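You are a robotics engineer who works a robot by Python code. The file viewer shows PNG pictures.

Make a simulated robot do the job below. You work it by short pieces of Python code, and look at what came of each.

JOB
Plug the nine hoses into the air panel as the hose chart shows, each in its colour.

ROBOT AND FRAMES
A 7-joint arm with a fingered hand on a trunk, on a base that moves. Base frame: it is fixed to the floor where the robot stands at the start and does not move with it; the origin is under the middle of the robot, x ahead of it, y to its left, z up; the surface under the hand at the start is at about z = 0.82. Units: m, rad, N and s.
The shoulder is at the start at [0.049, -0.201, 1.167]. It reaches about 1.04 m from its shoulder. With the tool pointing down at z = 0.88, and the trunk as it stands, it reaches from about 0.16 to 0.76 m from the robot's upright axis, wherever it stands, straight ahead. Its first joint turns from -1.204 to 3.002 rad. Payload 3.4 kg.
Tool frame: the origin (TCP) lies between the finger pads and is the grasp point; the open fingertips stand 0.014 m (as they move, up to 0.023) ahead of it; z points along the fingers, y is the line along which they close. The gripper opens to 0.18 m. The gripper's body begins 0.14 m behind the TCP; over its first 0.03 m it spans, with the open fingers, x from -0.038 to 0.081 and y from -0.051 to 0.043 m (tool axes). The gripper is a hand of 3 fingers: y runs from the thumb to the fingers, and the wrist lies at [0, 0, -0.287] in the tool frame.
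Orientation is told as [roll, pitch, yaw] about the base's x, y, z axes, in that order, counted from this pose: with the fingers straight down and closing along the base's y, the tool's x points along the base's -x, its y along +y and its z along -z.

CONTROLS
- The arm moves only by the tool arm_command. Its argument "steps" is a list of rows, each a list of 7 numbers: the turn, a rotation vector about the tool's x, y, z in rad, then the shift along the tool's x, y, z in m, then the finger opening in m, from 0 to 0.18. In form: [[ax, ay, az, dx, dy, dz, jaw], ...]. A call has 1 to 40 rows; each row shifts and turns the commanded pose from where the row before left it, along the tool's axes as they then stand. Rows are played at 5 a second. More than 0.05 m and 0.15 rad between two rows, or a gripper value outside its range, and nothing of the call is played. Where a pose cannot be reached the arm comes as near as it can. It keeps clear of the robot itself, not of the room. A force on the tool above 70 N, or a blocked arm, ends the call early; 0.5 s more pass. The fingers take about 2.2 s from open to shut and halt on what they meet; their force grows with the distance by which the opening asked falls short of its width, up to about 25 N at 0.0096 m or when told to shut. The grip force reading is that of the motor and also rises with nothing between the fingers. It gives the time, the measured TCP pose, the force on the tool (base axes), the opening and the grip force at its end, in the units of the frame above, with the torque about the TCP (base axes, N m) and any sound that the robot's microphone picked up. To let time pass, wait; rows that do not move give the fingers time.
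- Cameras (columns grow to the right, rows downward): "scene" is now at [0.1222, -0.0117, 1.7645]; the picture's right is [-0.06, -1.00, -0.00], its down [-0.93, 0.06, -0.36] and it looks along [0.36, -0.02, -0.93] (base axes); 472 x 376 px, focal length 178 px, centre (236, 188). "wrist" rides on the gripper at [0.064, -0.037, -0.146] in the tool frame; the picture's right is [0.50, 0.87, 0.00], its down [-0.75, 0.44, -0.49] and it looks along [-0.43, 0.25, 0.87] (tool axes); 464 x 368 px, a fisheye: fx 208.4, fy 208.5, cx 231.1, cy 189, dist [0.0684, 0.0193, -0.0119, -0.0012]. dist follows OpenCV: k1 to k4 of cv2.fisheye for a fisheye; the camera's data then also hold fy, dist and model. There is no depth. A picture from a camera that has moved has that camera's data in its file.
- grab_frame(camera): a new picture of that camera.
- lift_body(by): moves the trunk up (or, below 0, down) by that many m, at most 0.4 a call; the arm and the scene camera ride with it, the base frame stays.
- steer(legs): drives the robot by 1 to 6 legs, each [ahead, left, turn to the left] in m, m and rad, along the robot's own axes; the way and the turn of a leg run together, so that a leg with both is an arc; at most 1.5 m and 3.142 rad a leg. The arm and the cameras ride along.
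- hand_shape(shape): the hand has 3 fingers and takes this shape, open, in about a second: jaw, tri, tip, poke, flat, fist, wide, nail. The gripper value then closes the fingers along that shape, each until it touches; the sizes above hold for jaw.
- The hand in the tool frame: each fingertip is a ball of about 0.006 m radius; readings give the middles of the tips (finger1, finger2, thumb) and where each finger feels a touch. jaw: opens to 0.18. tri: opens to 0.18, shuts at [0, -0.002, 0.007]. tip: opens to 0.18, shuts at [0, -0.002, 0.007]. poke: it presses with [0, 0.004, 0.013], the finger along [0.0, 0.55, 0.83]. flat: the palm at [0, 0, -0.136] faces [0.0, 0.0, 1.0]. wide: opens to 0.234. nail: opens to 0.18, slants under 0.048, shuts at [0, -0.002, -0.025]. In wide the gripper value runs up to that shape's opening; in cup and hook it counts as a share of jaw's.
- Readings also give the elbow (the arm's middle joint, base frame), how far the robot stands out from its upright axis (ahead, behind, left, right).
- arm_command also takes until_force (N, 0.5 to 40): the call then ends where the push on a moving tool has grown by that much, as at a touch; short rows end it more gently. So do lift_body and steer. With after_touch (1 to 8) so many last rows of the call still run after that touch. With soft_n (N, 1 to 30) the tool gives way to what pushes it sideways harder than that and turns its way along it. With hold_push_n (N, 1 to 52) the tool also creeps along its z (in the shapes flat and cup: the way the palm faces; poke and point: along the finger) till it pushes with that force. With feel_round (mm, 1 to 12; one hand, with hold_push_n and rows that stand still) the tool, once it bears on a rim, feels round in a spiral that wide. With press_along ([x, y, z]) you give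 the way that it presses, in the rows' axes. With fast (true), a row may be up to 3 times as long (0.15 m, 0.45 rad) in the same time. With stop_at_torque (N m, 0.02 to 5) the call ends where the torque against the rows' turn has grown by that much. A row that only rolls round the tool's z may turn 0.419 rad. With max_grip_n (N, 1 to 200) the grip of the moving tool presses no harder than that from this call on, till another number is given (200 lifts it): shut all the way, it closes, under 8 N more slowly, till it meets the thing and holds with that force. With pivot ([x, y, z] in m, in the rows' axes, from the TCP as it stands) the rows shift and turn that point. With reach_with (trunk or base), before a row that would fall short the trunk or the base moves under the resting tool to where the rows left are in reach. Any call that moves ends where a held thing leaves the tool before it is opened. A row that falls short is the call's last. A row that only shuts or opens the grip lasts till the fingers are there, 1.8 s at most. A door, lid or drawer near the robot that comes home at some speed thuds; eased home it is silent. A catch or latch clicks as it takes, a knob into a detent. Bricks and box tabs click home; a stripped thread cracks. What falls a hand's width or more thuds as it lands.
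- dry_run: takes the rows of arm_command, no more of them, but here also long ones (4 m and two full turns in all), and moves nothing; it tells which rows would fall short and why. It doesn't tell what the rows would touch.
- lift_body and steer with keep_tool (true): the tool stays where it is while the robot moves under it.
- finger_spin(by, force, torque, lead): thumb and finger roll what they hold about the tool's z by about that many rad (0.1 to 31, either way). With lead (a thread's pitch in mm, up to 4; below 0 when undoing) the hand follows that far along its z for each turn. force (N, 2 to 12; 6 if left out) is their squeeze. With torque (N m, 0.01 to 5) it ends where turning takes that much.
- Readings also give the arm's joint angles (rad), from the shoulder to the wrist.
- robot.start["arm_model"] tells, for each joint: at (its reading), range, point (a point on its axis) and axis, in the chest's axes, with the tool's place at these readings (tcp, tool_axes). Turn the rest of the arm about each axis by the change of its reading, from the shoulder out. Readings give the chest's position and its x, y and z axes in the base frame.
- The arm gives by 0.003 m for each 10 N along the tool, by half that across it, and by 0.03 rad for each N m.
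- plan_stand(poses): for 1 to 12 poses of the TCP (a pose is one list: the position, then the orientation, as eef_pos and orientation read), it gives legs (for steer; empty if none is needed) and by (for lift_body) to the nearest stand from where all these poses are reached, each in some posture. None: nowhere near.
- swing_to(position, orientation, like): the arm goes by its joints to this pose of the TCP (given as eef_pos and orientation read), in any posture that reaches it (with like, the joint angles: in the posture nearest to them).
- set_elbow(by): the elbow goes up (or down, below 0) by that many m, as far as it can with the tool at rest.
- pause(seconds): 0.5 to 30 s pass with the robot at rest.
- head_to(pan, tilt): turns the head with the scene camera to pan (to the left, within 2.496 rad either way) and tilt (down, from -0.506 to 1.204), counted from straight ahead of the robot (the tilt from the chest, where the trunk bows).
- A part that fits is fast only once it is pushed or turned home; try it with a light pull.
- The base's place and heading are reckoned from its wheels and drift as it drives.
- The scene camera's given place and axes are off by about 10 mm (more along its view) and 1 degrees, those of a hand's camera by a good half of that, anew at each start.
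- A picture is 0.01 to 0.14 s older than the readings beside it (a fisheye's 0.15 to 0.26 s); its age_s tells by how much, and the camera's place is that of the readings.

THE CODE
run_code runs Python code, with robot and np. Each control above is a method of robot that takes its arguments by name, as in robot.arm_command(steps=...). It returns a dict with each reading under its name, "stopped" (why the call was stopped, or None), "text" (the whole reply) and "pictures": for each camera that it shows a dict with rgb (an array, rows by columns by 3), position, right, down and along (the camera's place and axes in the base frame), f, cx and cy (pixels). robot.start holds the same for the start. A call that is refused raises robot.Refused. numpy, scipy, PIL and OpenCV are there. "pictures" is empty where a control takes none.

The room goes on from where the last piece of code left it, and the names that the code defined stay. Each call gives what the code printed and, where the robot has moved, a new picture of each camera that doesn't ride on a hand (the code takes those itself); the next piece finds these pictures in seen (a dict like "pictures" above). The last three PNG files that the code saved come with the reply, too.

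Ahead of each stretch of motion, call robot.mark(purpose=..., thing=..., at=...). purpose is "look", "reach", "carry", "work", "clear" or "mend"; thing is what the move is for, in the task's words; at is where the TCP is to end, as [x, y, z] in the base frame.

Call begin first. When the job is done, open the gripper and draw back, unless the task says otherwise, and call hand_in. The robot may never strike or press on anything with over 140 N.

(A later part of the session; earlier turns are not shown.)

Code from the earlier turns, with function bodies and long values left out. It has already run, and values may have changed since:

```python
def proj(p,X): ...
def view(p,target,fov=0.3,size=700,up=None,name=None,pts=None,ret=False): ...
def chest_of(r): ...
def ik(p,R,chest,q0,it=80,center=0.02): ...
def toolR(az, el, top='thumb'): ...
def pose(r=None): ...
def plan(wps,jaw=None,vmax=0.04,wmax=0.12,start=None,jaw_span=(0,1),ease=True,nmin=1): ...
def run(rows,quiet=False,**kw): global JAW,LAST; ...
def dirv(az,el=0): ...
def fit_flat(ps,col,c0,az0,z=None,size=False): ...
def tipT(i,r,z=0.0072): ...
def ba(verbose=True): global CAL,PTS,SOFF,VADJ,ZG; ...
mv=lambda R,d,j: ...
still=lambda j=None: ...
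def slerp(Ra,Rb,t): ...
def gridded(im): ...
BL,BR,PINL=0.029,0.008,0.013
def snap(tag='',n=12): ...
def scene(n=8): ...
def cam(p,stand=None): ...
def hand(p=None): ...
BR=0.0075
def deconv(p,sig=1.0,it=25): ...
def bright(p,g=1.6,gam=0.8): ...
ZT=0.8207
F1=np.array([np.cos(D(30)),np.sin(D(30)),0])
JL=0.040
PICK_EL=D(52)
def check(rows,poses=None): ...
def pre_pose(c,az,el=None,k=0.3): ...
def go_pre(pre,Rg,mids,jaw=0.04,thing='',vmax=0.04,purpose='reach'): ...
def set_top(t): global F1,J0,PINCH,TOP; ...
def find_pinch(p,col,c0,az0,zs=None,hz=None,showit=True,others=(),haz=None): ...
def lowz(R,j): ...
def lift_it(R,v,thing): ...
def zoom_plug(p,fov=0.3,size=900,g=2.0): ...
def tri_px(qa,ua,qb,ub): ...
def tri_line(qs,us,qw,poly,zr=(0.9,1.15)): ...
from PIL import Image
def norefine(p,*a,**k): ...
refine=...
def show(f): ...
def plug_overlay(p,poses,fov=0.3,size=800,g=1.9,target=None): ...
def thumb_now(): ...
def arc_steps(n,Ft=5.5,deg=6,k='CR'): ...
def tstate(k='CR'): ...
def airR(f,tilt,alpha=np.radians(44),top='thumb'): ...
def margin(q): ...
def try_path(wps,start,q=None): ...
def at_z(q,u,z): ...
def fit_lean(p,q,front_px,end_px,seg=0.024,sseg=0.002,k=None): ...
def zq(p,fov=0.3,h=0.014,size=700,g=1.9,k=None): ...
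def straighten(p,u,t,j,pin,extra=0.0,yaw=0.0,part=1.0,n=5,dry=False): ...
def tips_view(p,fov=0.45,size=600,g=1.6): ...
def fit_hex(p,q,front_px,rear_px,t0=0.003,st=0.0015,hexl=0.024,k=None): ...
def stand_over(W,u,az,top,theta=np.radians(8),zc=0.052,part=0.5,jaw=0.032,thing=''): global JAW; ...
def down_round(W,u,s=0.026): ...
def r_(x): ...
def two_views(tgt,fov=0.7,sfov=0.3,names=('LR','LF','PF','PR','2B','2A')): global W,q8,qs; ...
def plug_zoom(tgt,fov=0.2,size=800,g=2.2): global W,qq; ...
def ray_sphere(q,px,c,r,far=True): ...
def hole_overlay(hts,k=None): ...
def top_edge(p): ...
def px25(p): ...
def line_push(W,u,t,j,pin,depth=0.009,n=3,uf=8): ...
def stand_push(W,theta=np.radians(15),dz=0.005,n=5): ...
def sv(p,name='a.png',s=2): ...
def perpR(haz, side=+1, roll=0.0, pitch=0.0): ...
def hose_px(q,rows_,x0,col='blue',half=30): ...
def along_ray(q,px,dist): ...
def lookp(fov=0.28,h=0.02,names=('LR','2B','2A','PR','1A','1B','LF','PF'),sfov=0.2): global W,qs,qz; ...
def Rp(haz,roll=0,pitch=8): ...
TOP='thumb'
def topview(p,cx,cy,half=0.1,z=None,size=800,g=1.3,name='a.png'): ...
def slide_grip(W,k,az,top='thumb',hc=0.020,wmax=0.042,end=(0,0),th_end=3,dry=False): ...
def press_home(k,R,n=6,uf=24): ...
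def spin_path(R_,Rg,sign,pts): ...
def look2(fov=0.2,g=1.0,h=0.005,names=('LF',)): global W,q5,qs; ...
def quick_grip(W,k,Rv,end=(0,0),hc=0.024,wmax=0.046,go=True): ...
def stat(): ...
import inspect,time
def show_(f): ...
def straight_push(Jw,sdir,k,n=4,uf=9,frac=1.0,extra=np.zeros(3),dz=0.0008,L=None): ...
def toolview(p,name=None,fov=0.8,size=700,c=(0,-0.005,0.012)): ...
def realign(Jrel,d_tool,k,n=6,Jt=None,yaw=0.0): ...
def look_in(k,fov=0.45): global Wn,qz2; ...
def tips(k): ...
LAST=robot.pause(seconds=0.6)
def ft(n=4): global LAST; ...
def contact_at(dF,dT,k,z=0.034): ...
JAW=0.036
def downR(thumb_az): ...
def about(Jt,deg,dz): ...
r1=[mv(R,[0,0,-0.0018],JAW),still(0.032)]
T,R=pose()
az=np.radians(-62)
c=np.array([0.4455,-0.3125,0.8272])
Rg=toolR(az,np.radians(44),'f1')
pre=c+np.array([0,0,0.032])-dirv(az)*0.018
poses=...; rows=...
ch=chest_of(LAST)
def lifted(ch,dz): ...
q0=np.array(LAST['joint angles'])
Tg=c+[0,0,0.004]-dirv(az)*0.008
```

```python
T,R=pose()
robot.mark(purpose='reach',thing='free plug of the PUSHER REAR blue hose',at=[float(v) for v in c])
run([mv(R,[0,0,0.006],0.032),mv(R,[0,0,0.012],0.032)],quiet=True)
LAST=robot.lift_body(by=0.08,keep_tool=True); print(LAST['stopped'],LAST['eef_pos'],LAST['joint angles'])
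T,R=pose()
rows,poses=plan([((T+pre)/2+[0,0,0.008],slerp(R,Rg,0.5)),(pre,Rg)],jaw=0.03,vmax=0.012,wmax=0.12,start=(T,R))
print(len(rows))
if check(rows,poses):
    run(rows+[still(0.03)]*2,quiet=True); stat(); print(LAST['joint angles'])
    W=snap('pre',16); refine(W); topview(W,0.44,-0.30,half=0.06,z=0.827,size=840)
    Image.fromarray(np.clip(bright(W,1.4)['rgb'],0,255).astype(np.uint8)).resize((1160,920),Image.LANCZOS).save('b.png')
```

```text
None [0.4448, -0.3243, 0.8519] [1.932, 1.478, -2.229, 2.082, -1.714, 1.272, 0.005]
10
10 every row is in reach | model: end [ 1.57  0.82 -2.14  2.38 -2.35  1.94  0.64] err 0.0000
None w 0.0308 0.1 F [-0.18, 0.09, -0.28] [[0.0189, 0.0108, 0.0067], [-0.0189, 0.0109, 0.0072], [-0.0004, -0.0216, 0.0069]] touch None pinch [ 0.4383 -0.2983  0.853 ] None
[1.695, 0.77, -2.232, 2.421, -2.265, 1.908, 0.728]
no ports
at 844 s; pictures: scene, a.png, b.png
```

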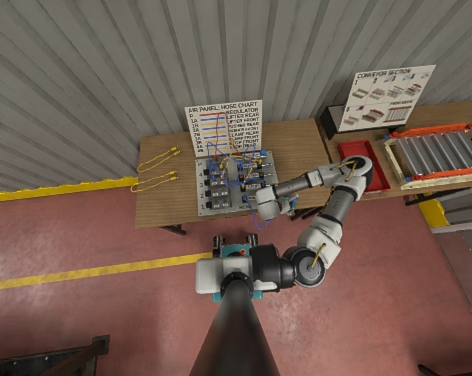

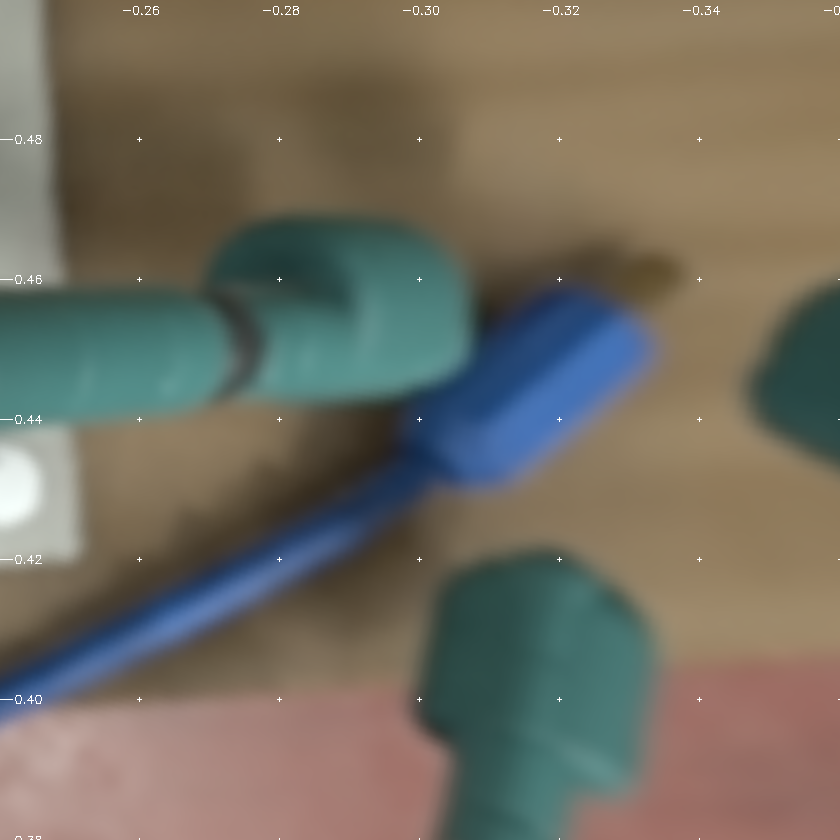

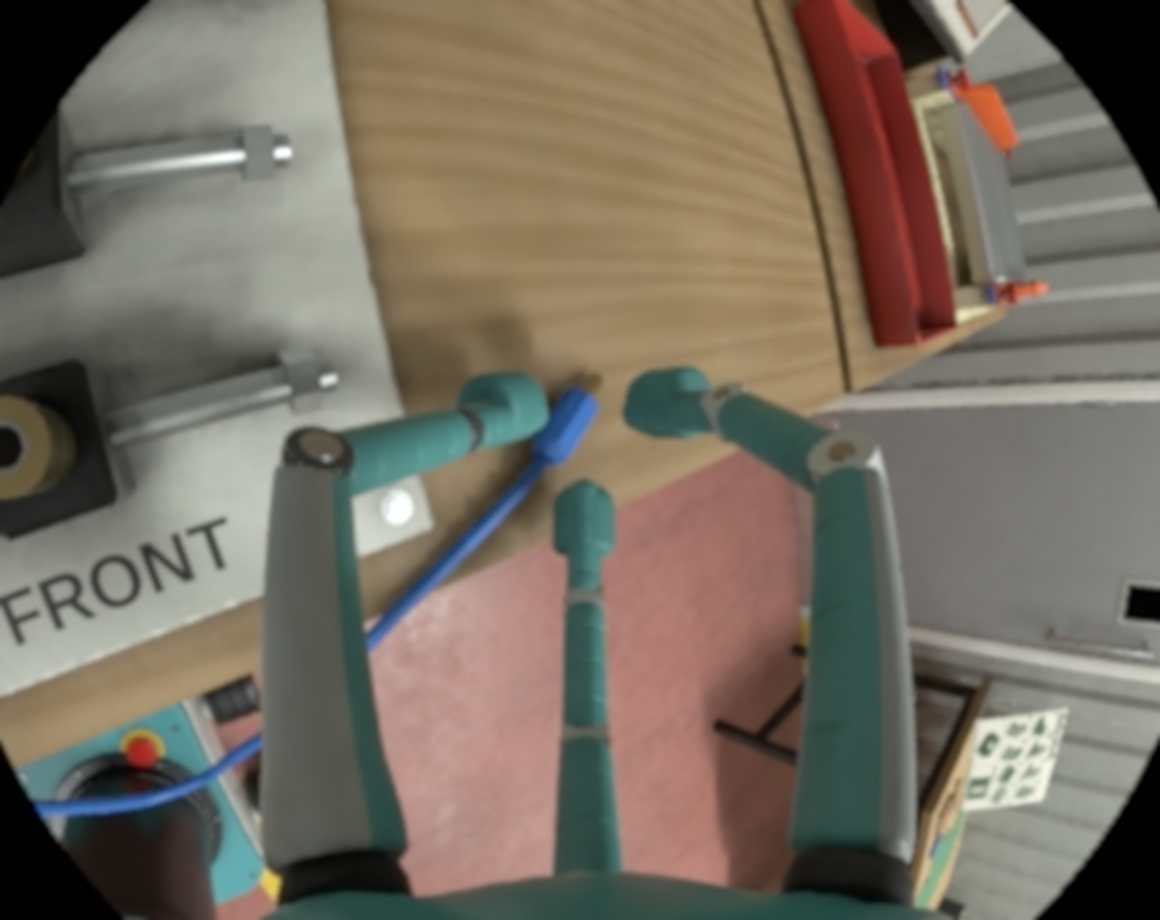

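```python
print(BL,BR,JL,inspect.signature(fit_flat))
x,cost=fit_flat([cam(W)],'b',np.array([0.4445,-0.316]),np.radians(-50),z=ZT+0.007) if False else (None,None)
G,a=find_pinch(W,'b',np.array([0.4445,-0.316]),np.radians(-50))
show_(lowz); print([ (j,round(lowz(Rg,j),4)) for j in (0.03,0.024,0.016,0.012)])
```

```text
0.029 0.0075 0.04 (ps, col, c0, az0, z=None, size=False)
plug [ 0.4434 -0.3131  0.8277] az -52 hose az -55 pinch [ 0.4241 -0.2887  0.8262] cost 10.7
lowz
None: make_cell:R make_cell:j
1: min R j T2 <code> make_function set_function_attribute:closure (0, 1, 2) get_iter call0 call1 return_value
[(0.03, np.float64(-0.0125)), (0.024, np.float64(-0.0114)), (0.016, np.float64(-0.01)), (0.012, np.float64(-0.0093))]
at 844 s; pictures: a.png
```

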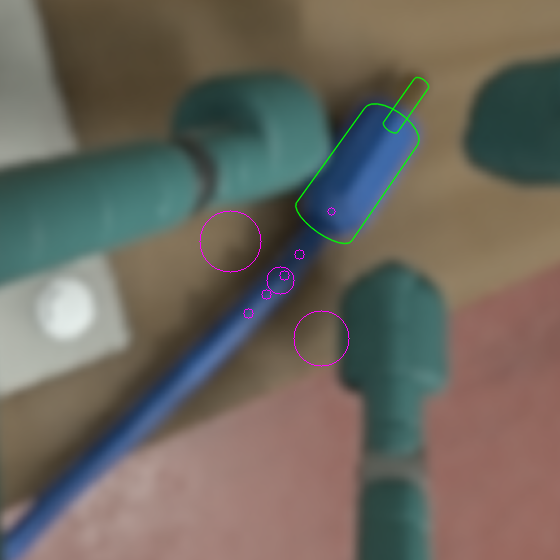

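```python
def barrel_pose(c,az,el=np.radians(44),s=0.0035,zs=None,j0=0.026):
    zs=ZT if zs is None else zs
    Rg=toolR(az,el,TOP); m=-F1*0.0135/2+np.array([0,0,0.006])
    P=np.array([c[0],c[1],0])-dirv(az)*s-Rg@m
    P[2]=zs+0.0047-lowz(Rg,j0)
    return P,Rg
c=np.array([0.4434,-0.3131]); az=np.radians(-52)
P,Rg=barrel_pose(c,az); j0=0.026
T,R=pose()
r1,poses=plan([(P+[0,0,0.014],Rg),(P+[0,0,0.003],Rg)],jaw=j0,start=(T,R),vmax=0.012,wmax=0.1)
r1=[list(r[:6])+[j0] for r in r1]+[mv(Rg,[0,0,-0.002],j0),still(j0),still(j0)]
if check(r1,poses):
    run(r1,quiet=True); stat(); print(P,pose()[0],LAST['joint angles'])
    Wq=snap('at plug',12); topview(Wq,0.443,-0.313,half=0.04,z=0.827,size=700)
```

```text
8 every row is in reach | model: end [ 1.7   0.87 -2.34  2.47 -2.51  1.82  0.57] err 0.0000
None w 0.0265 0.1 F [0.96, 0.47, 3.23] [[0.0167, 0.0098, 0.0073], [-0.0161, 0.0104, 0.007], [-0.0007, -0.0177, 0.0071]] touch [None, [-0.0186, 0.0067, 0.0151], [-0.0037, -0.0203, 0.0137]] pinch [ 0.4443 -0.3127  0.8333] None
[ 0.44147477 -0.31063582  0.83720424] [ 0.4423 -0.3102  0.8391] [1.717, 0.833, -2.37, 2.485, -2.492, 1.827, 0.614]
at 846 s; pictures: scene, a.png
```

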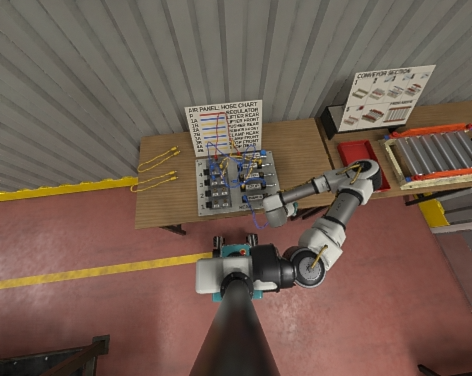

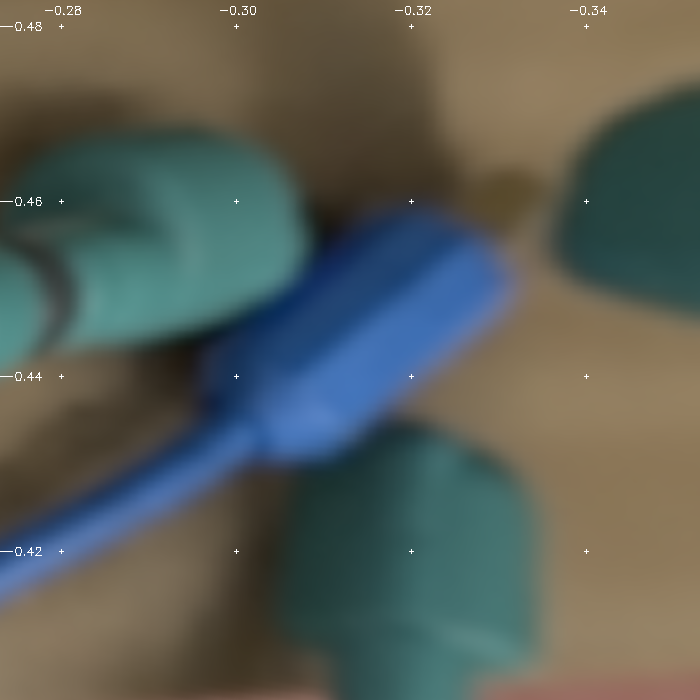

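```python
T,R=pose()
run([mv(R,[0,0,-0.0003],0.021),mv(R,[0,0,-0.0006],0.016),mv(R,[0,0,-0.0003],0.004),still(0.004),still(0.004)],quiet=True,max_grip_n=7); stat()
Wq=snap('at plug',12); topview(Wq,0.443,-0.313,half=0.04,z=0.827,size=700)
```

```text
None w 0.0192 4.8 F [-0.63, 0.47, 0.25] [[0.0071, 0.005, 0.005], [-0.0109, 0.0072, 0.006], [0.0001, -0.0145, 0.0053]] touch [[0.0043, 0.0032, 0.0092], [-0.0088, 0.003, 0.0061], [-0.0017, -0.0101, 0.0064]] pinch [ 0.4443 -0.3135  0.8318] None
at 848 s; pictures: scene, a.png
```

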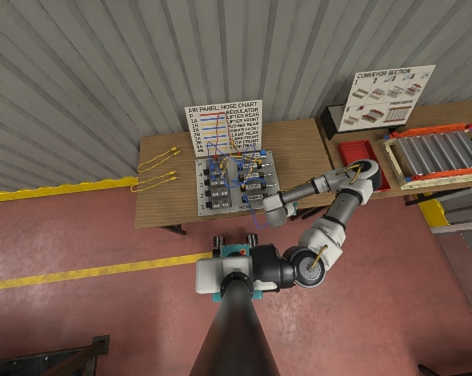

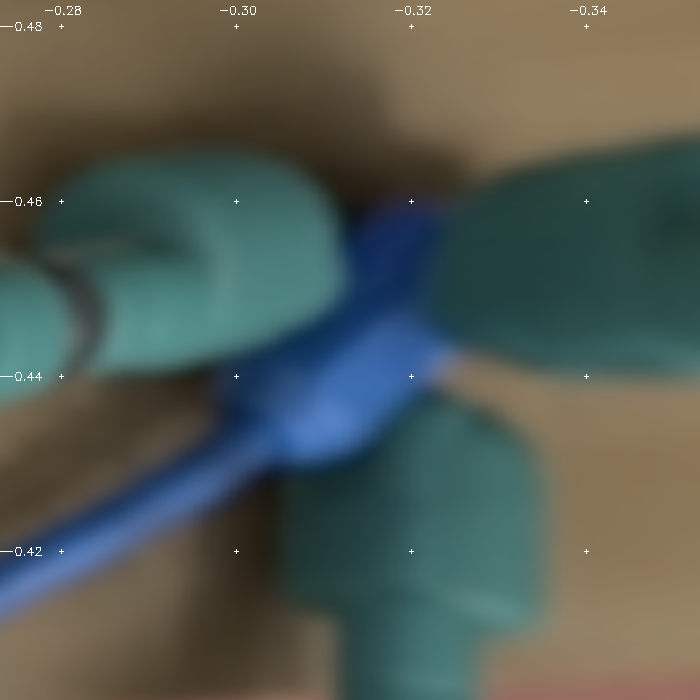

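```python
T,R=pose()
robot.mark(purpose='carry',thing='blue hose plug to valve port 2A',at=[float(v) for v in np.array(PTS['2A'])+[0,0,0.045]])
run([mv(R,[0,0,0.003],JAW),mv(R,[0,0,0.005],JAW),mv(R,[0,0,0.005],JAW),still(),still()],quiet=True); stat()
W=snap('lifted',12)
q=toolview(W,fov=0.5,size=800,c=(0.003,0.002,0.012)); Image.fromarray(gridded(q['rgb'])).save('a.png')
```

```text
None w 0.0185 5.0 F [0.62, 0.13, -0.33] [[0.007, 0.0045, 0.005], [-0.0109, 0.0072, 0.006], [0.0001, -0.0145, 0.0053]] touch [[0.0033, 0.002, 0.0081], [-0.0086, 0.0031, 0.0063], [-0.002, -0.0094, 0.0058]] pinch [ 0.4434 -0.3148  0.8437] None
at 849 s; pictures: scene, a.png
```

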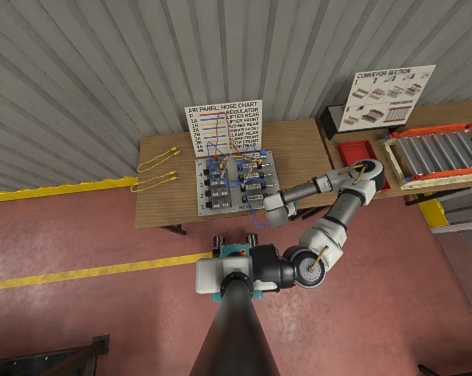

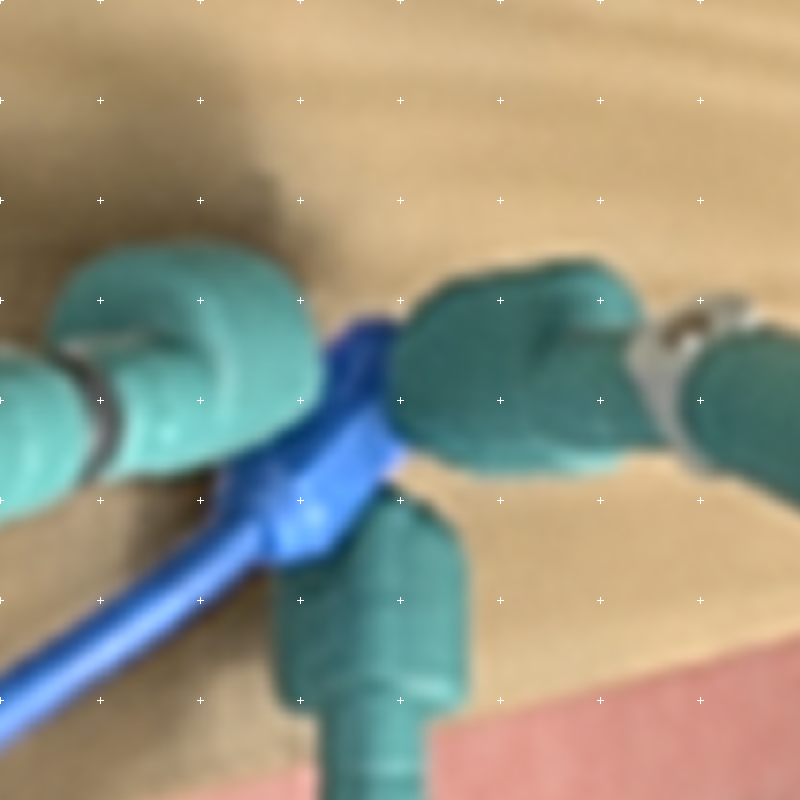

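```python
run([still(0.004)]*2,quiet=True,max_grip_n=14); stat()
W=snap('lifted',12)
q=toolview(W,fov=0.5,size=800,c=(0.003,0.002,0.012)); Image.fromarray(gridded(q['rgb'])).save('a.png')
```

```text
None w 0.0185 9.6 F [-0.13, -0.02, -0.29] [[0.0047, 0.0016, 0.0043], [-0.0114, 0.0055, 0.0064], [0.0001, -0.0126, 0.0061]] touch [[0.0038, 0.0016, 0.0096], [-0.0097, 0.0025, 0.0058], [-0.0027, -0.0102, 0.0061]] pinch [ 0.4436 -0.3148  0.8436] None
at 850 s; pictures: scene, a.png
```

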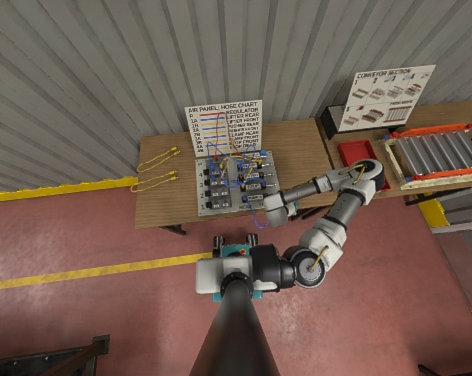

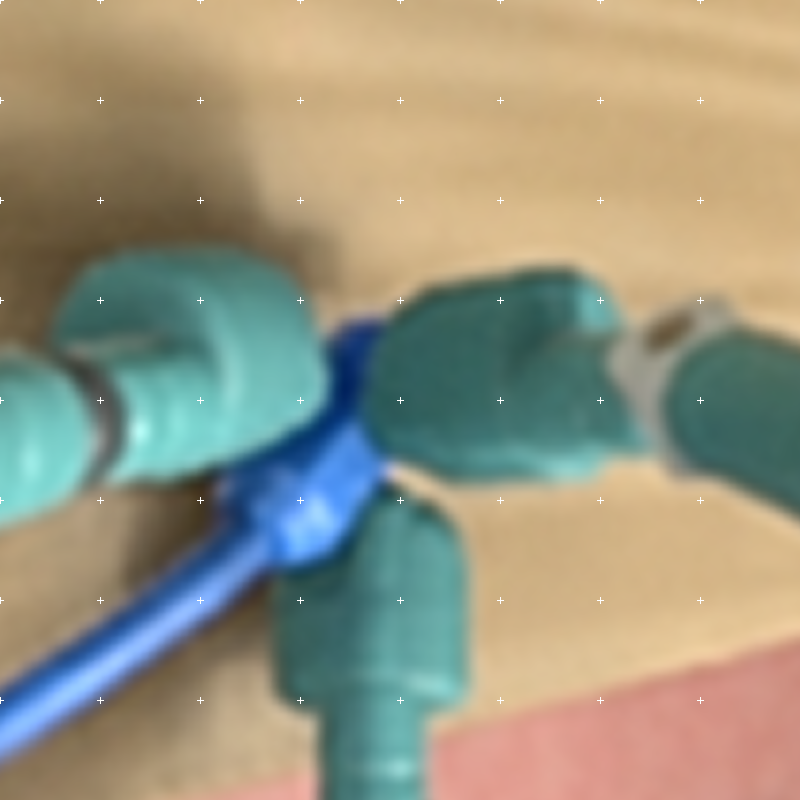

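```python
run([still(0.004)]*3,quiet=True,max_grip_n=22); stat()
W=snap('lifted',16)
q=toolview(W,fov=0.5,size=800,c=(0.003,0.002,0.012)); Image.fromarray(gridded(q['rgb'])).save('a.png')
```

```text
None w 0.0172 15.6 F [0.01, 0.16, -0.31] [[0.0044, 0.002, 0.0034], [-0.0096, 0.0058, 0.0062], [0.0001, -0.0126, 0.0061]] touch [[0.0025, 0.0005, 0.0091], [-0.0092, 0.0025, 0.006], [-0.0017, -0.0101, 0.006]] pinch [ 0.4436 -0.3148  0.8436] None
at 852 s; pictures: scene, a.png
```

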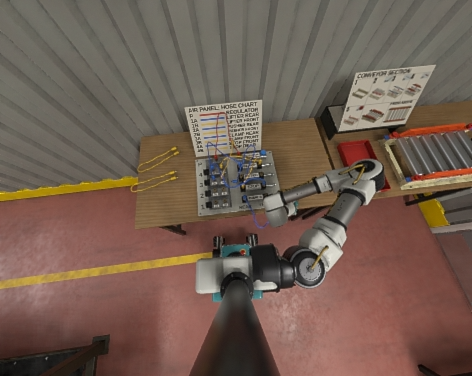

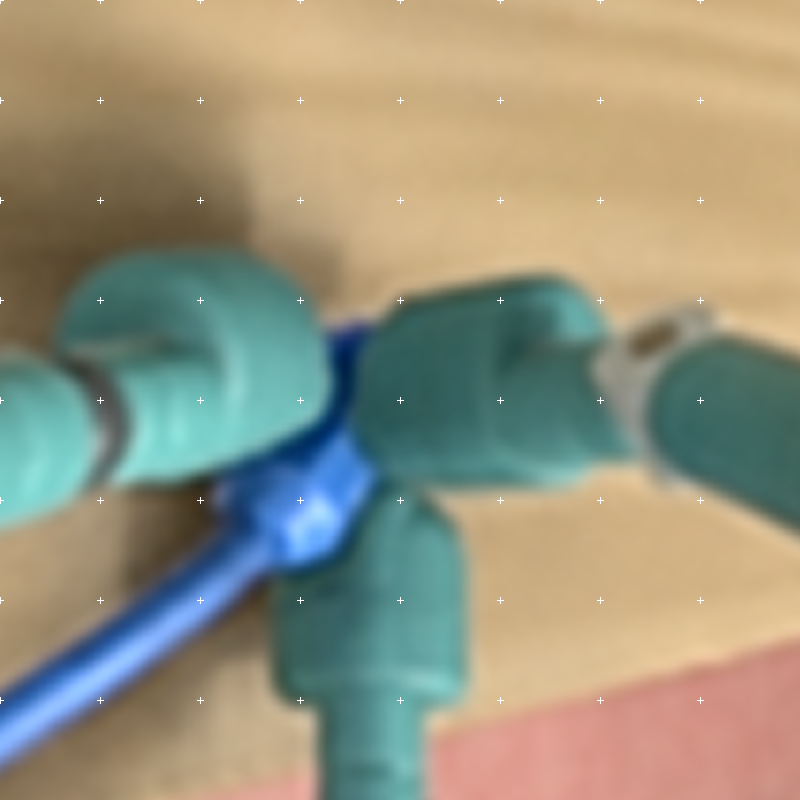

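```python
import cv2
from scipy.optimize import minimize
from scipy.spatial import ConvexHull
def tool_q(p,fov=0.3,size=600,c=(-0.003,-0.002,0.008),g=1.6):
    T,R=hand(p)
    q=view(bright(deconv(cam(p),1.0,10),g),T+R@np.array(c),fov=fov,size=size,ret=True)
    return q,T,R
def plug_pts(tip,d,roll,rh=0.008,rb=0.0052):
    d=d/np.linalg.norm(d); u=np.cross(d,[0,0,1.0]) ; u/=np.linalg.norm(u); v=np.cross(d,u)
    a=roll+np.arange(6)*np.pi/3; ring=np.cos(a)[:,None]*u+np.sin(a)[:,None]*v
    b=np.arange(12)*np.pi/6; r2=np.cos(b)[:,None]*u+np.sin(b)[:,None]*v
    return np.vstack([tip-d*0.014+rh*ring,tip-d*0.038+rh*ring,tip-d*0.043+rb*r2])
def draw_plug(q,T,R,tip,d,roll,im=None,col=(255,255,0)):
    im=np.ascontiguousarray(np.asarray(q['rgb']).astype(np.uint8)) if im is None else im
    P=plug_pts(tip,d,roll); uv=np.array([proj(q,T+R@x) for x in P])
    def L(a,b): cv2.line(im,tuple(np.round(a).astype(int)),tuple(np.round(b).astype(int)),col,1,cv2.LINE_AA)
    for i in range(6):
        L(uv[i],uv[(i+1)%6]); L(uv[6+i],uv[6+(i+1)%6]); L(uv[i],uv[6+i])
    for i in range(12): L(uv[12+i],uv[12+(i+1)%12])
    L(proj(q,T+R@tip),proj(q,T+R@(tip-d*0.014)))
    cv2.circle(im,tuple(np.round(proj(q,T+R@(tip-d*0.043))).astype(int)),3,col,-1)
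    return im
qc,Tc,Rc=tool_q(Wq); qn,Tn_,Rn_=tool_q(W)
cw=np.array([0.4434,-0.3131,0.8277]); dw=dirv(np.radians(-52))
tip0=Rc.T@(cw+dw*0.0285-Tc); d0=Rc.T@dw
print(tip0*1000,d0,'pivot',(tip0-d0*0.032)*1000)
A=draw_plug(qc,Tc,Rc,tip0,d0,0.0)
piv=tip0-d0*0.032
def dal(al,lat=0): 
    l=np.cross([0,0,1.0],F1); v=np.sin(al)*F1+np.array([0,0,np.cos(al)])+lat*l; return v/np.linalg.norm(v)
d1=dal(np.radians(25)); B=draw_plug(qn,Tn_,Rn_,piv+d1*0.032,d1,0.0)
Image.fromarray(np.hstack([A,B])).resize((1600,800),Image.LANCZOS).save('a.png')
```

```text
[12.46458902  7.67774578 29.1990897 ] [0.59883679 0.35086088 0.7199244 ] pivot [-6.69818828 -3.5498024   6.16150893]
at 852 s; pictures: a.png
```

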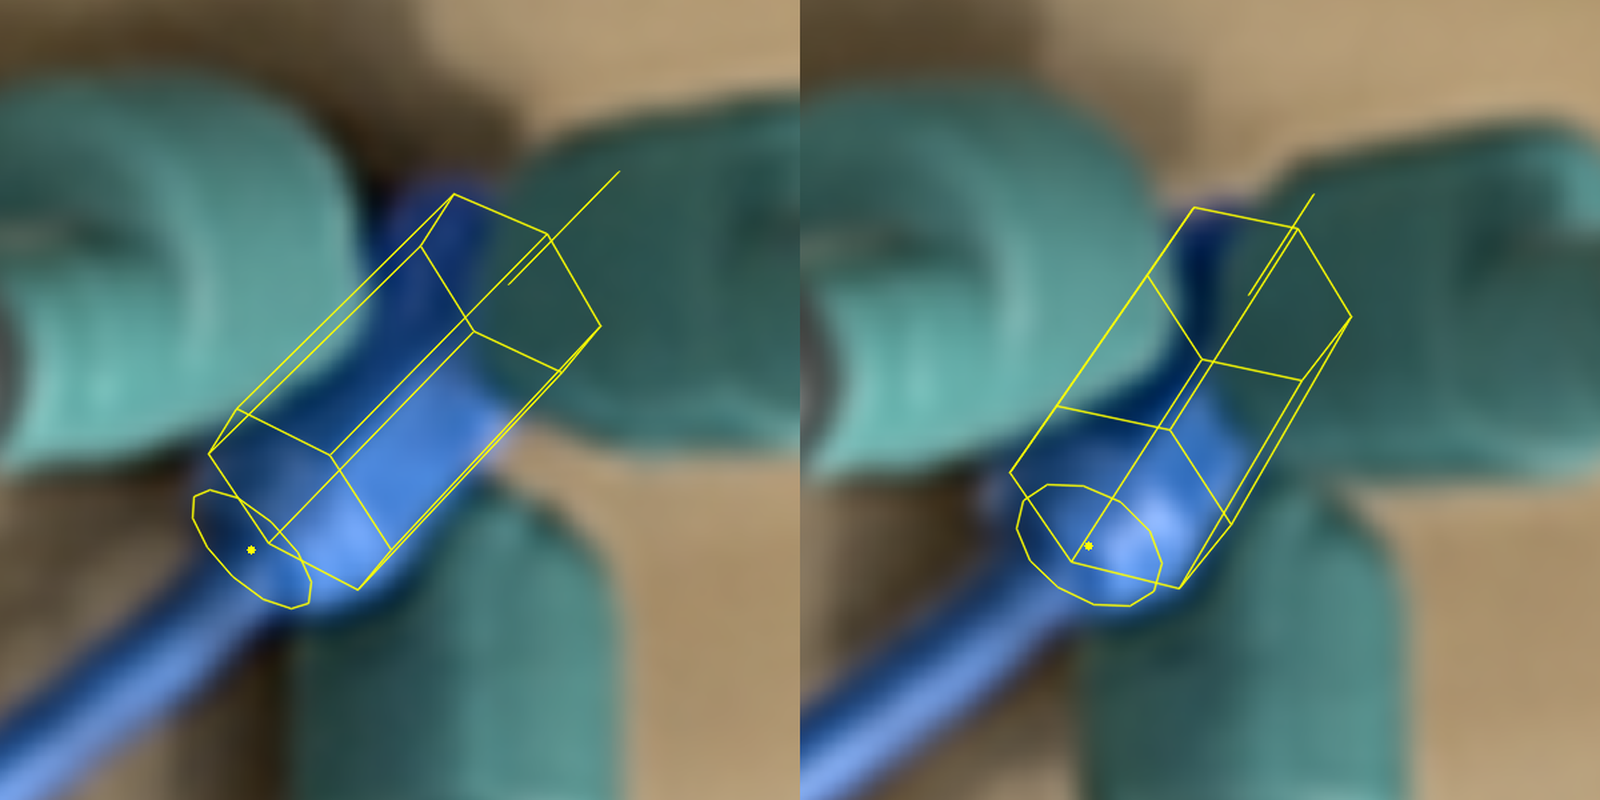

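```python
W=snap('lifted',40)
qn,Tn_,Rn_=tool_q(W,fov=0.2,size=700,c=(0.003,0.001,0.022),g=2.2)
A=np.asarray(qn['rgb']).astype(np.float32)
ch_=(A[...,0]-A[...,1])/(A.sum(2)+30); ch_=np.clip((ch_+0.2)/0.3,0,1)*255
B=draw_plug(qn,Tn_,Rn_,piv+d1*0.032,d1,0.0,im=np.ascontiguousarray(np.repeat(ch_[...,None],3,2).astype(np.uint8)),col=(255,0,0))
Image.fromarray(np.hstack([gridded(A.astype(np.uint8)),B])).save('a.png'); stat()
```

```text
None w 0.0172 15.6 F [0.01, 0.16, -0.31] [[0.0044, 0.002, 0.0034], [-0.0096, 0.0058, 0.0062], [0.0001, -0.0126, 0.0061]] touch [[0.0025, 0.0005, 0.0091], [-0.0092, 0.0025, 0.006], [-0.0017, -0.0101, 0.006]] pinch [ 0.4436 -0.3148  0.8436] None
at 857 s; pictures: a.png
```

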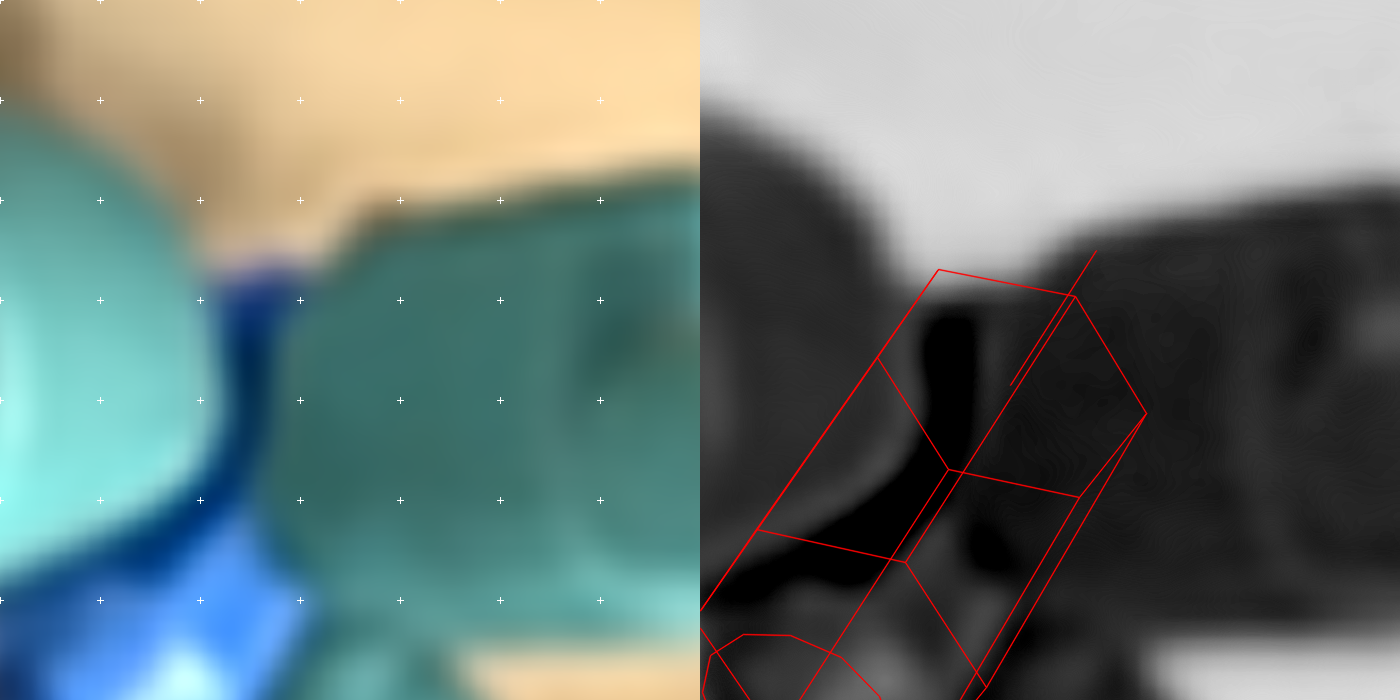

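```python
def tip_from_px(q,T,R,px,piv,L=0.030):
    X=ray_sphere(q,px,T+R@piv,L,far=True); X=X[0] if isinstance(X,tuple) else X
    b=R.T@(np.array(X)-T); d=(b-piv)/np.linalg.norm(b-piv); return piv+d*(L+0.002),d
tipH,dH=tip_from_px(qn,Tn_,Rn_,[380,238],piv)
print(tipH*1000,dH,'alpha',np.degrees(np.arccos(dH[2])),'az',np.degrees(np.arctan2(dH[1],dH[0])))
def plumbR(dH,heading):
    # rotation with the plug straight down and the fingers pointing toward heading
    z=np.array([0,0,1.0]); u=z-dH*(z@dH); u/=np.linalg.norm(u)
    A=np.c_[dH,u,np.cross(dH,u)]; h=dirv(heading); dn=np.array([0,0,-1.0])
    return np.c_[dn,h,np.cross(dn,h)]@A.T
def over_port(k,heading,h):
    Re=plumbR(dH,heading); return np.array(PTS[k])+[0,0,h]-Re@tipH,Re
T,R=pose()
for hd in (-95,-115,-135):
    pe,Re=over_port('2A',np.radians(hd),0.010)
    Rm=plumbR(dH,np.radians(165))
    wps=[(T+[-0.003,0.005,0.03],slerp(R,Rm,0.1)),(np.array([0.43,-0.24,0.96]),slerp(R,Rm,0.5)),(np.array([0.405,-0.10,0.985]),Rm),(np.array([0.42,0.05,0.985]),slerp(Rm,Re,0.55)),(pe+[-0.02,-0.003,0.035],slerp(Rm,Re,0.93)),(pe,Re)]
    rows,poses=plan(wps,vmax=0.03,wmax=0.11,start=(T,R))
    print(hd,len(rows),check(rows,poses),'cam',(pe+Re@np.array([0.064,-0.037,-0.146])).round(3),'wrist',(pe+Re@np.array([0,0,-0.287])).round(3))
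```

```text
[ 6.80428591  1.82857331 34.67038939] [0.42195232 0.16807424 0.89090251] alpha 27.013123570313528 az 21.7186384042322
31 would fall short: row 2, 3, 4 (row 2: joint 3, 4 at its end (1 is at the shoulder); short by 0.014 m and 0.052 rad; another posture of the arm reaches the last pose; with reach_with the robot looks for a place from which the rows are in reach) | model: end [ 1.81 -0.18 -1.96  1.27 -1.31  1.7  -2.08] err 0.0149
-95 31 False cam [0.472 0.256 1.035] wrist [0.532 0.274 1.181]
28 would fall short: row 2, 3, 4 (row 2: joint 3, 4 at its end (1 is at the shoulder); short by 0.014 m and 0.052 rad; another posture of the arm reaches the last pose; with reach_with the robot looks for a place from which the rows are in reach) | model: end [ 1.76 -0.15 -1.96  1.16 -1.22  1.73 -1.86] err 0.0149
-115 28 False cam [0.517 0.265 1.035] wrist [0.579 0.261 1.181]
26 would fall short: row 2, 3, 4 (row 2: joint 3, 4 at its end (1 is at the shoulder); short by 0.014 m and 0.052 rad; another posture of the arm reaches the last pose; with reach_with the robot looks for a place from which the rows are in reach) | model: end [ 1.72 -0.09 -1.94  1.11 -1.14  1.73 -1.61] err 0.0148
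-135 26 False cam [0.561 0.258 1.035] wrist [0.619 0.233 1.181]
at 857 s; pictures: scene
```

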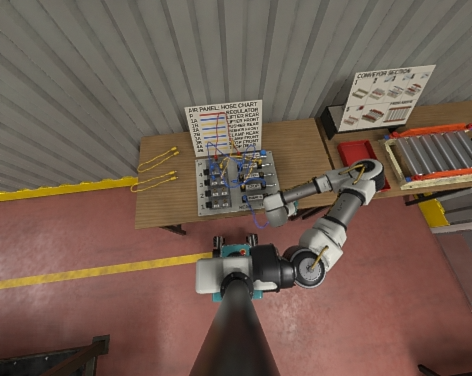

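```python
pe,Re=over_port('2A',np.radians(-108),0.012)
Rm=plumbR(dH,np.radians(170))
wps=[(T+[0.004,-0.002,0.02],slerp(R,Rm,0.22)),(np.array([0.435,-0.27,0.925]),slerp(R,Rm,0.6)),(np.array([0.395,-0.12,0.985]),Rm),(np.array([0.405,0.05,0.985]),slerp(Rm,Re,0.6)),(pe+[-0.03,0.0,0.03],slerp(Rm,Re,0.95)),(pe,Re)]
rows,poses=plan(wps,vmax=0.03,wmax=0.11,start=(T,R))
print(len(rows),min((p_+R_@tipH)[2] for p_,R_ in poses))
if check(rows,poses):
    PORT='2A'
    run(rows+[still()]*2,quiet=True); stat(); print(LAST['joint angles'])
    W=snap('over 2A',24); refine(W)
    qn,Tn_,Rn_=tool_q(W,fov=0.4,size=900,c=(0.003,0.001,0.025),g=1.8)
    A=draw_plug(qn,Tn_,Rn_,tipH,dH,0.0,im=np.ascontiguousarray(gridded(np.asarray(qn['rgb']).astype(np.uint8))))
    print('hole',proj(qn,PTS['2A']).round(),'ball',proj(qn,Tn_+Rn_@(tipH-dH*0.002)).round())
    Image.fromarray(A).save('a.png')
    Image.fromarray(np.clip(bright(W,1.4)['rgb'],0,255).astype(np.uint8)).resize((1160,920),Image.LANCZOS).save('b.png')
```

```text
30 0.8312374629506233
30 every row is in reach | model: end [ 1.78 -0.17 -1.96  1.19 -1.24  1.73 -1.94] err 0.0000
stopped in row 13: the held thing left the tool; the commanded pose is now the measured one w 0.0045 18.2 F [-0.2, 1.0, 0.0] [[0.0059, 0.0027, 0.0072], [-0.0056, 0.0041, 0.0071], [0.0, -0.008, 0.0079]] touch None pinch [ 0.4113 -0.2101  0.9544] None
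[1.96, 1.157, -2.0, 2.15, -1.358, 1.566, -0.709]
ports ['PF'] adj [ 1.1  0.1 -0.1  0.1 -0.8 -0. ] rms px 0.05
hole [-4831. -6223.] ball [470. 392.]
at 862 s; pictures: scene, a.png, b.png
```

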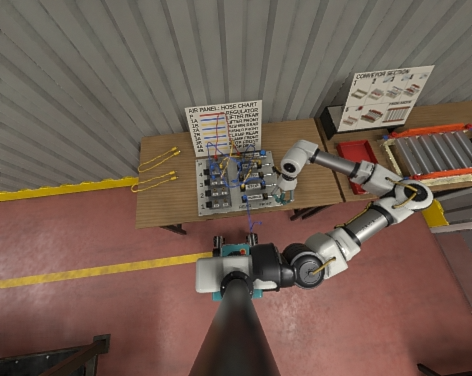

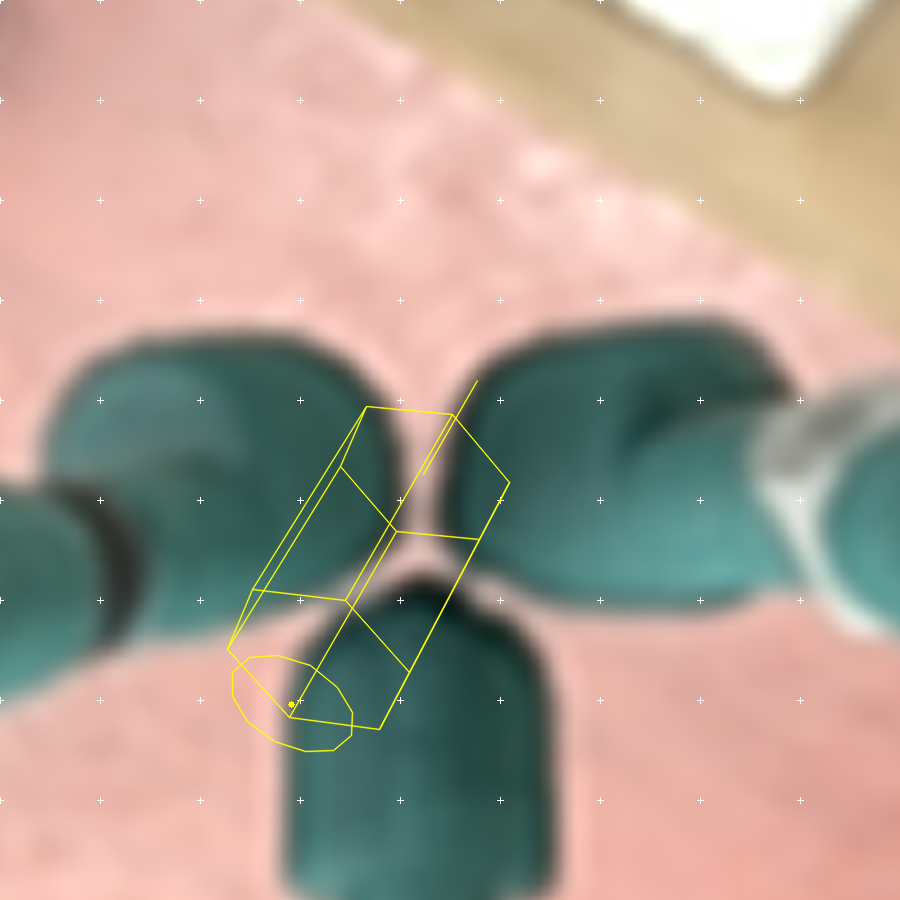

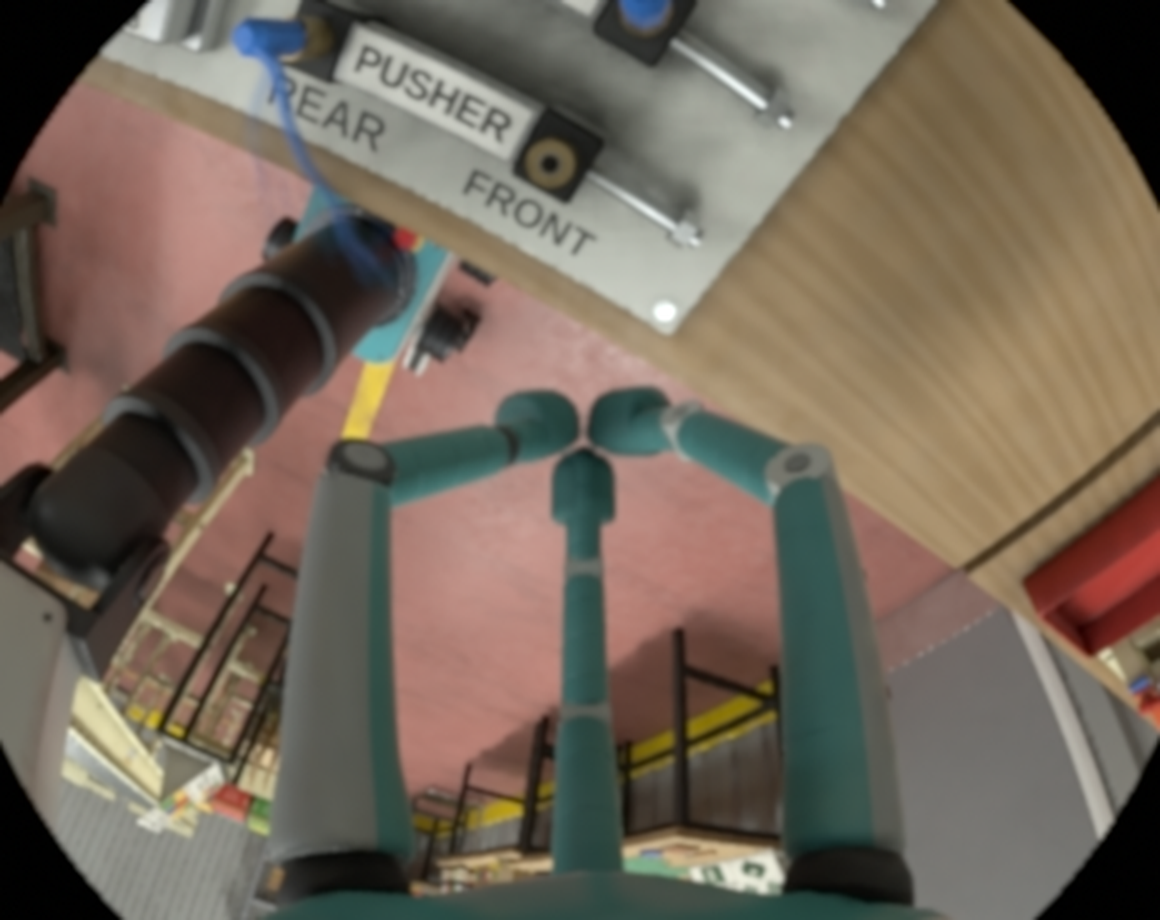

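```python
for i in range(3): S=scene(16)
W=snap('dangle',24)
S=scene(24)
qs=view(bright(deconv(cam(S),1.0,12),1.3),np.array([0.38,-0.05,0.75]),fov=0.5,size=900,up=(1,0,0),ret=True); Image.fromarray(gridded(np.asarray(qs['rgb']).astype(np.uint8))).save('b.png')
q8=view(bright(deconv(cam(W),1.0,12),1.6),np.array([0.37,-0.04,0.75]),fov=0.9,size=1000,up=(1,0,0),ret=True); Image.fromarray(gridded(np.asarray(q8['rgb']).astype(np.uint8))).save('z.png')
print(LAST['text']); print(S['position'],W['position'])
```

```text
clock: 860.1
eef_pos: [0.4145, -0.2107, 0.9602]
orientation: [0.016, -0.224, -3.061]
contact_force: [-0.2, 1.0, 0.0]
wrist_torque: [-0.01, 0.01, -0.04]
gripper_width: 0.0045
grasp_force: 18.2
shape: jaw
fingertips: [[0.0059, 0.0027, 0.0072], [-0.0056, 0.0041, 0.0071], [0.0, -0.008, 0.0079]]
joint angles: [1.96, 1.157, -2.0, 2.15, -1.358, 1.566, -0.709]
elbow: [0.2993, -0.4979, 1.2871]
joints allow a turn about the tool's z of: [3.665, -2.269]
trunk travel left (down, up): [-0.339, 0.203]
robot x, y, heading: [0.0942, 0.0421, -0.01]
stands out: [0.492, 0.289, 0.261, 0.627]
chest position: [0.1087, 0.0357, 1.239]
chest axes: [[0.9992, -0.0029, -0.0405], [0.0032, 1.0, 0.0053], [0.0405, -0.0054, 0.9992]]
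head pan, tilt: [-0.065, 1.199]
stopped in row 13: the held thing left the tool; the commanded pose is now the measured one
[0.1645 0.0278 1.8356] [ 0.50643581 -0.16307847  1.08596617]
at 867 s; pictures: b.png, z.png
```

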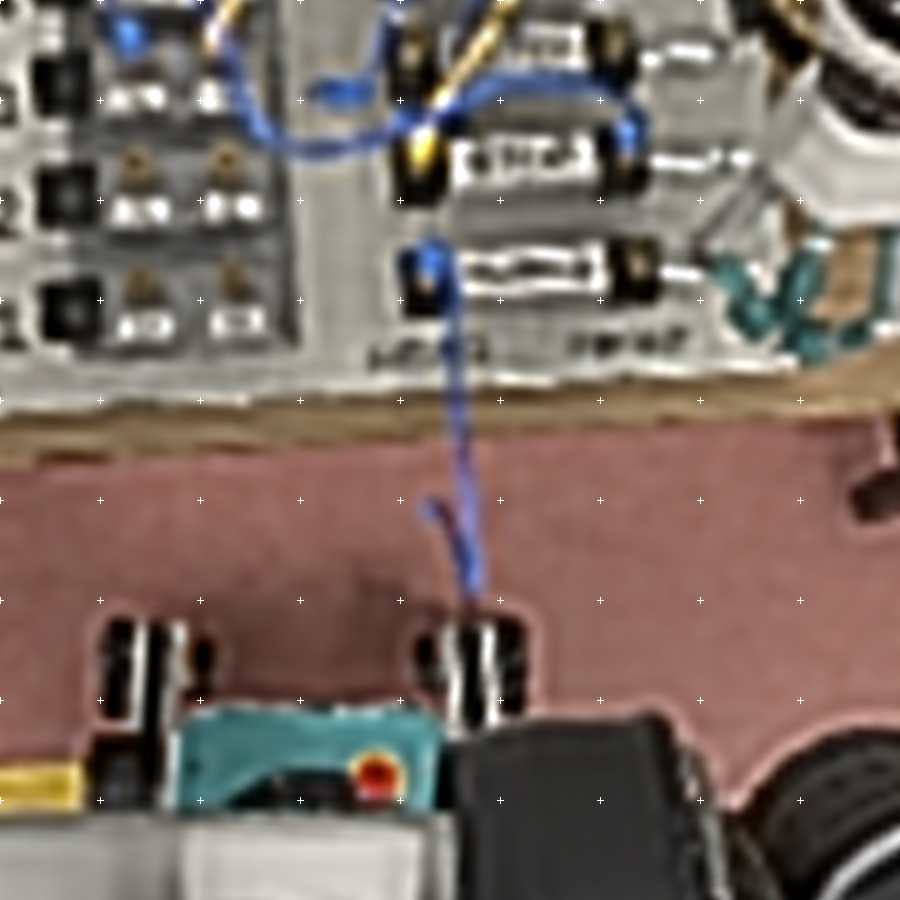

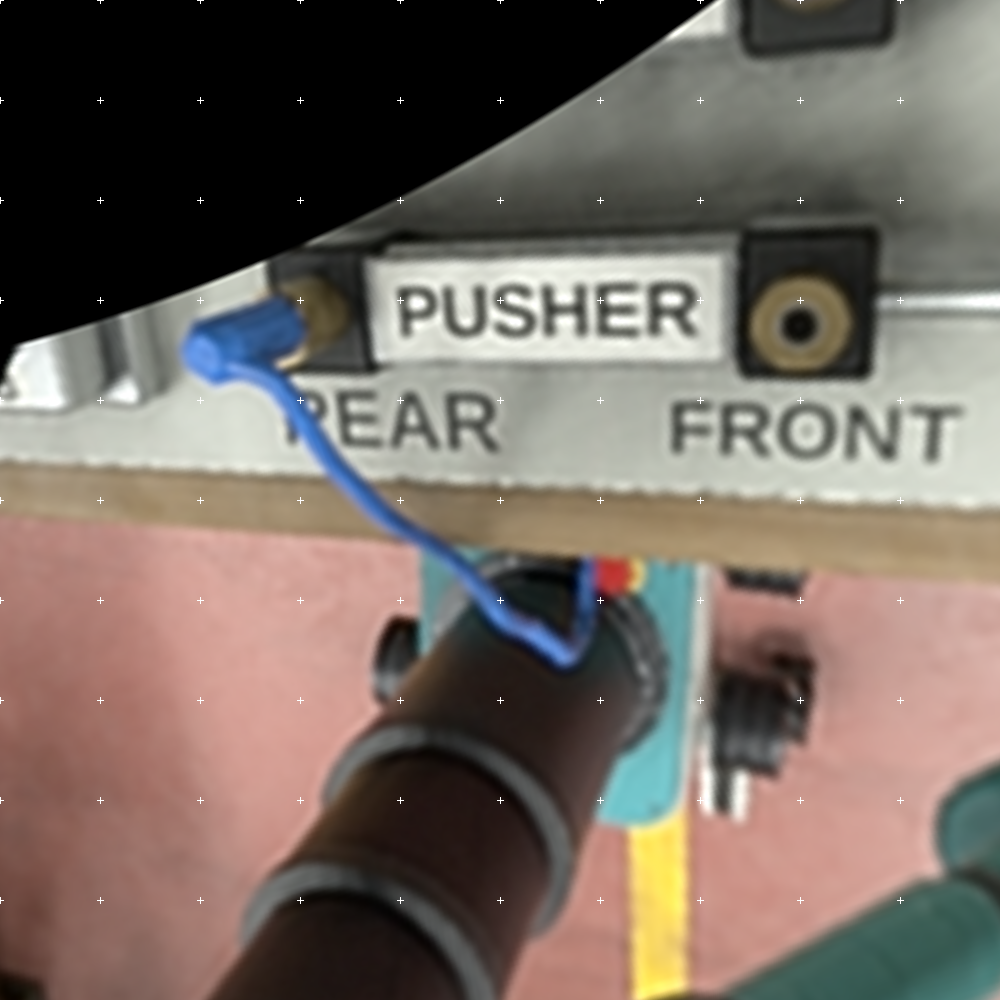

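```python
poly1=[[215,365],[245,372],[270,385],[295,410],[320,450],[350,487],[380,515],[415,540],[450,560],[475,587],[500,615],[535,635],[565,660]]
for us in ([445,272],[452,300],[455,340],[457,380],[460,420],[462,460],[466,500],[470,540],[474,575],[476,595]):
    print(us,tri_line(qs,us,q8,poly1,zr=(0.55,0.95)))
print('apex',tri_px(q8,[567,661],qs,[476,597]))
poly2=[[567,660],[578,640],[583,620],[586,590],[588,560],[590,500],[590,440]]
for us in ([468,570],[460,545],[450,522],[440,510],[428,505]):
    print(us,tri_line(qs,us,q8,poly2,zr=(0.3,0.75)))
for h in (0,0.01,0.02,0.03,0.04): print(h,proj(q8,np.array(PTS['PR'])+[0,0,h]).round())
```

```text
[445, 272] (array([ 0.451, -0.034,  0.896]), np.float64(1.0))
[452, 300] (array([ 0.438, -0.039,  0.888]), np.float64(1.2))
[455, 340] (array([ 0.418, -0.042,  0.873]), np.float64(1.2))
[457, 380] (array([ 0.4  , -0.045,  0.852]), np.float64(1.2))
[460, 420] (array([ 0.382, -0.049,  0.83 ]), np.float64(1.7))
[462, 460] (array([ 0.362, -0.052,  0.809]), np.float64(0.5))
[466, 500] (array([ 0.342, -0.056,  0.788]), np.float64(1.5))
[470, 540] (array([ 0.321, -0.061,  0.764]), np.float64(1.0))
[474, 575] (array([ 0.302, -0.066,  0.744]), np.float64(0.8))
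[476, 595] (array([ 0.291, -0.068,  0.731]), np.float64(17.3))
apex (array([ 0.29155767, -0.06528434,  0.72904584]), np.float64(0.0067714530821596924))
[468, 570] (array([ 0.309, -0.065,  0.712]), np.float64(0.6))
[460, 545] (array([ 0.328, -0.062,  0.694]), np.float64(0.7))
[450, 522] (array([ 0.346, -0.057,  0.674]), np.float64(1.0))
[440, 510] (array([ 0.357, -0.052,  0.656]), np.float64(1.1))
[428, 505] (array([ 0.363, -0.045,  0.64 ]), np.float64(7.6))
0 [272. 321.]
0.01 [250. 329.]
0.02 [225. 338.]
0.03 [199. 348.]
0.04 [170. 358.]
at 867 s; pictures: none, as the robot has not moved
```

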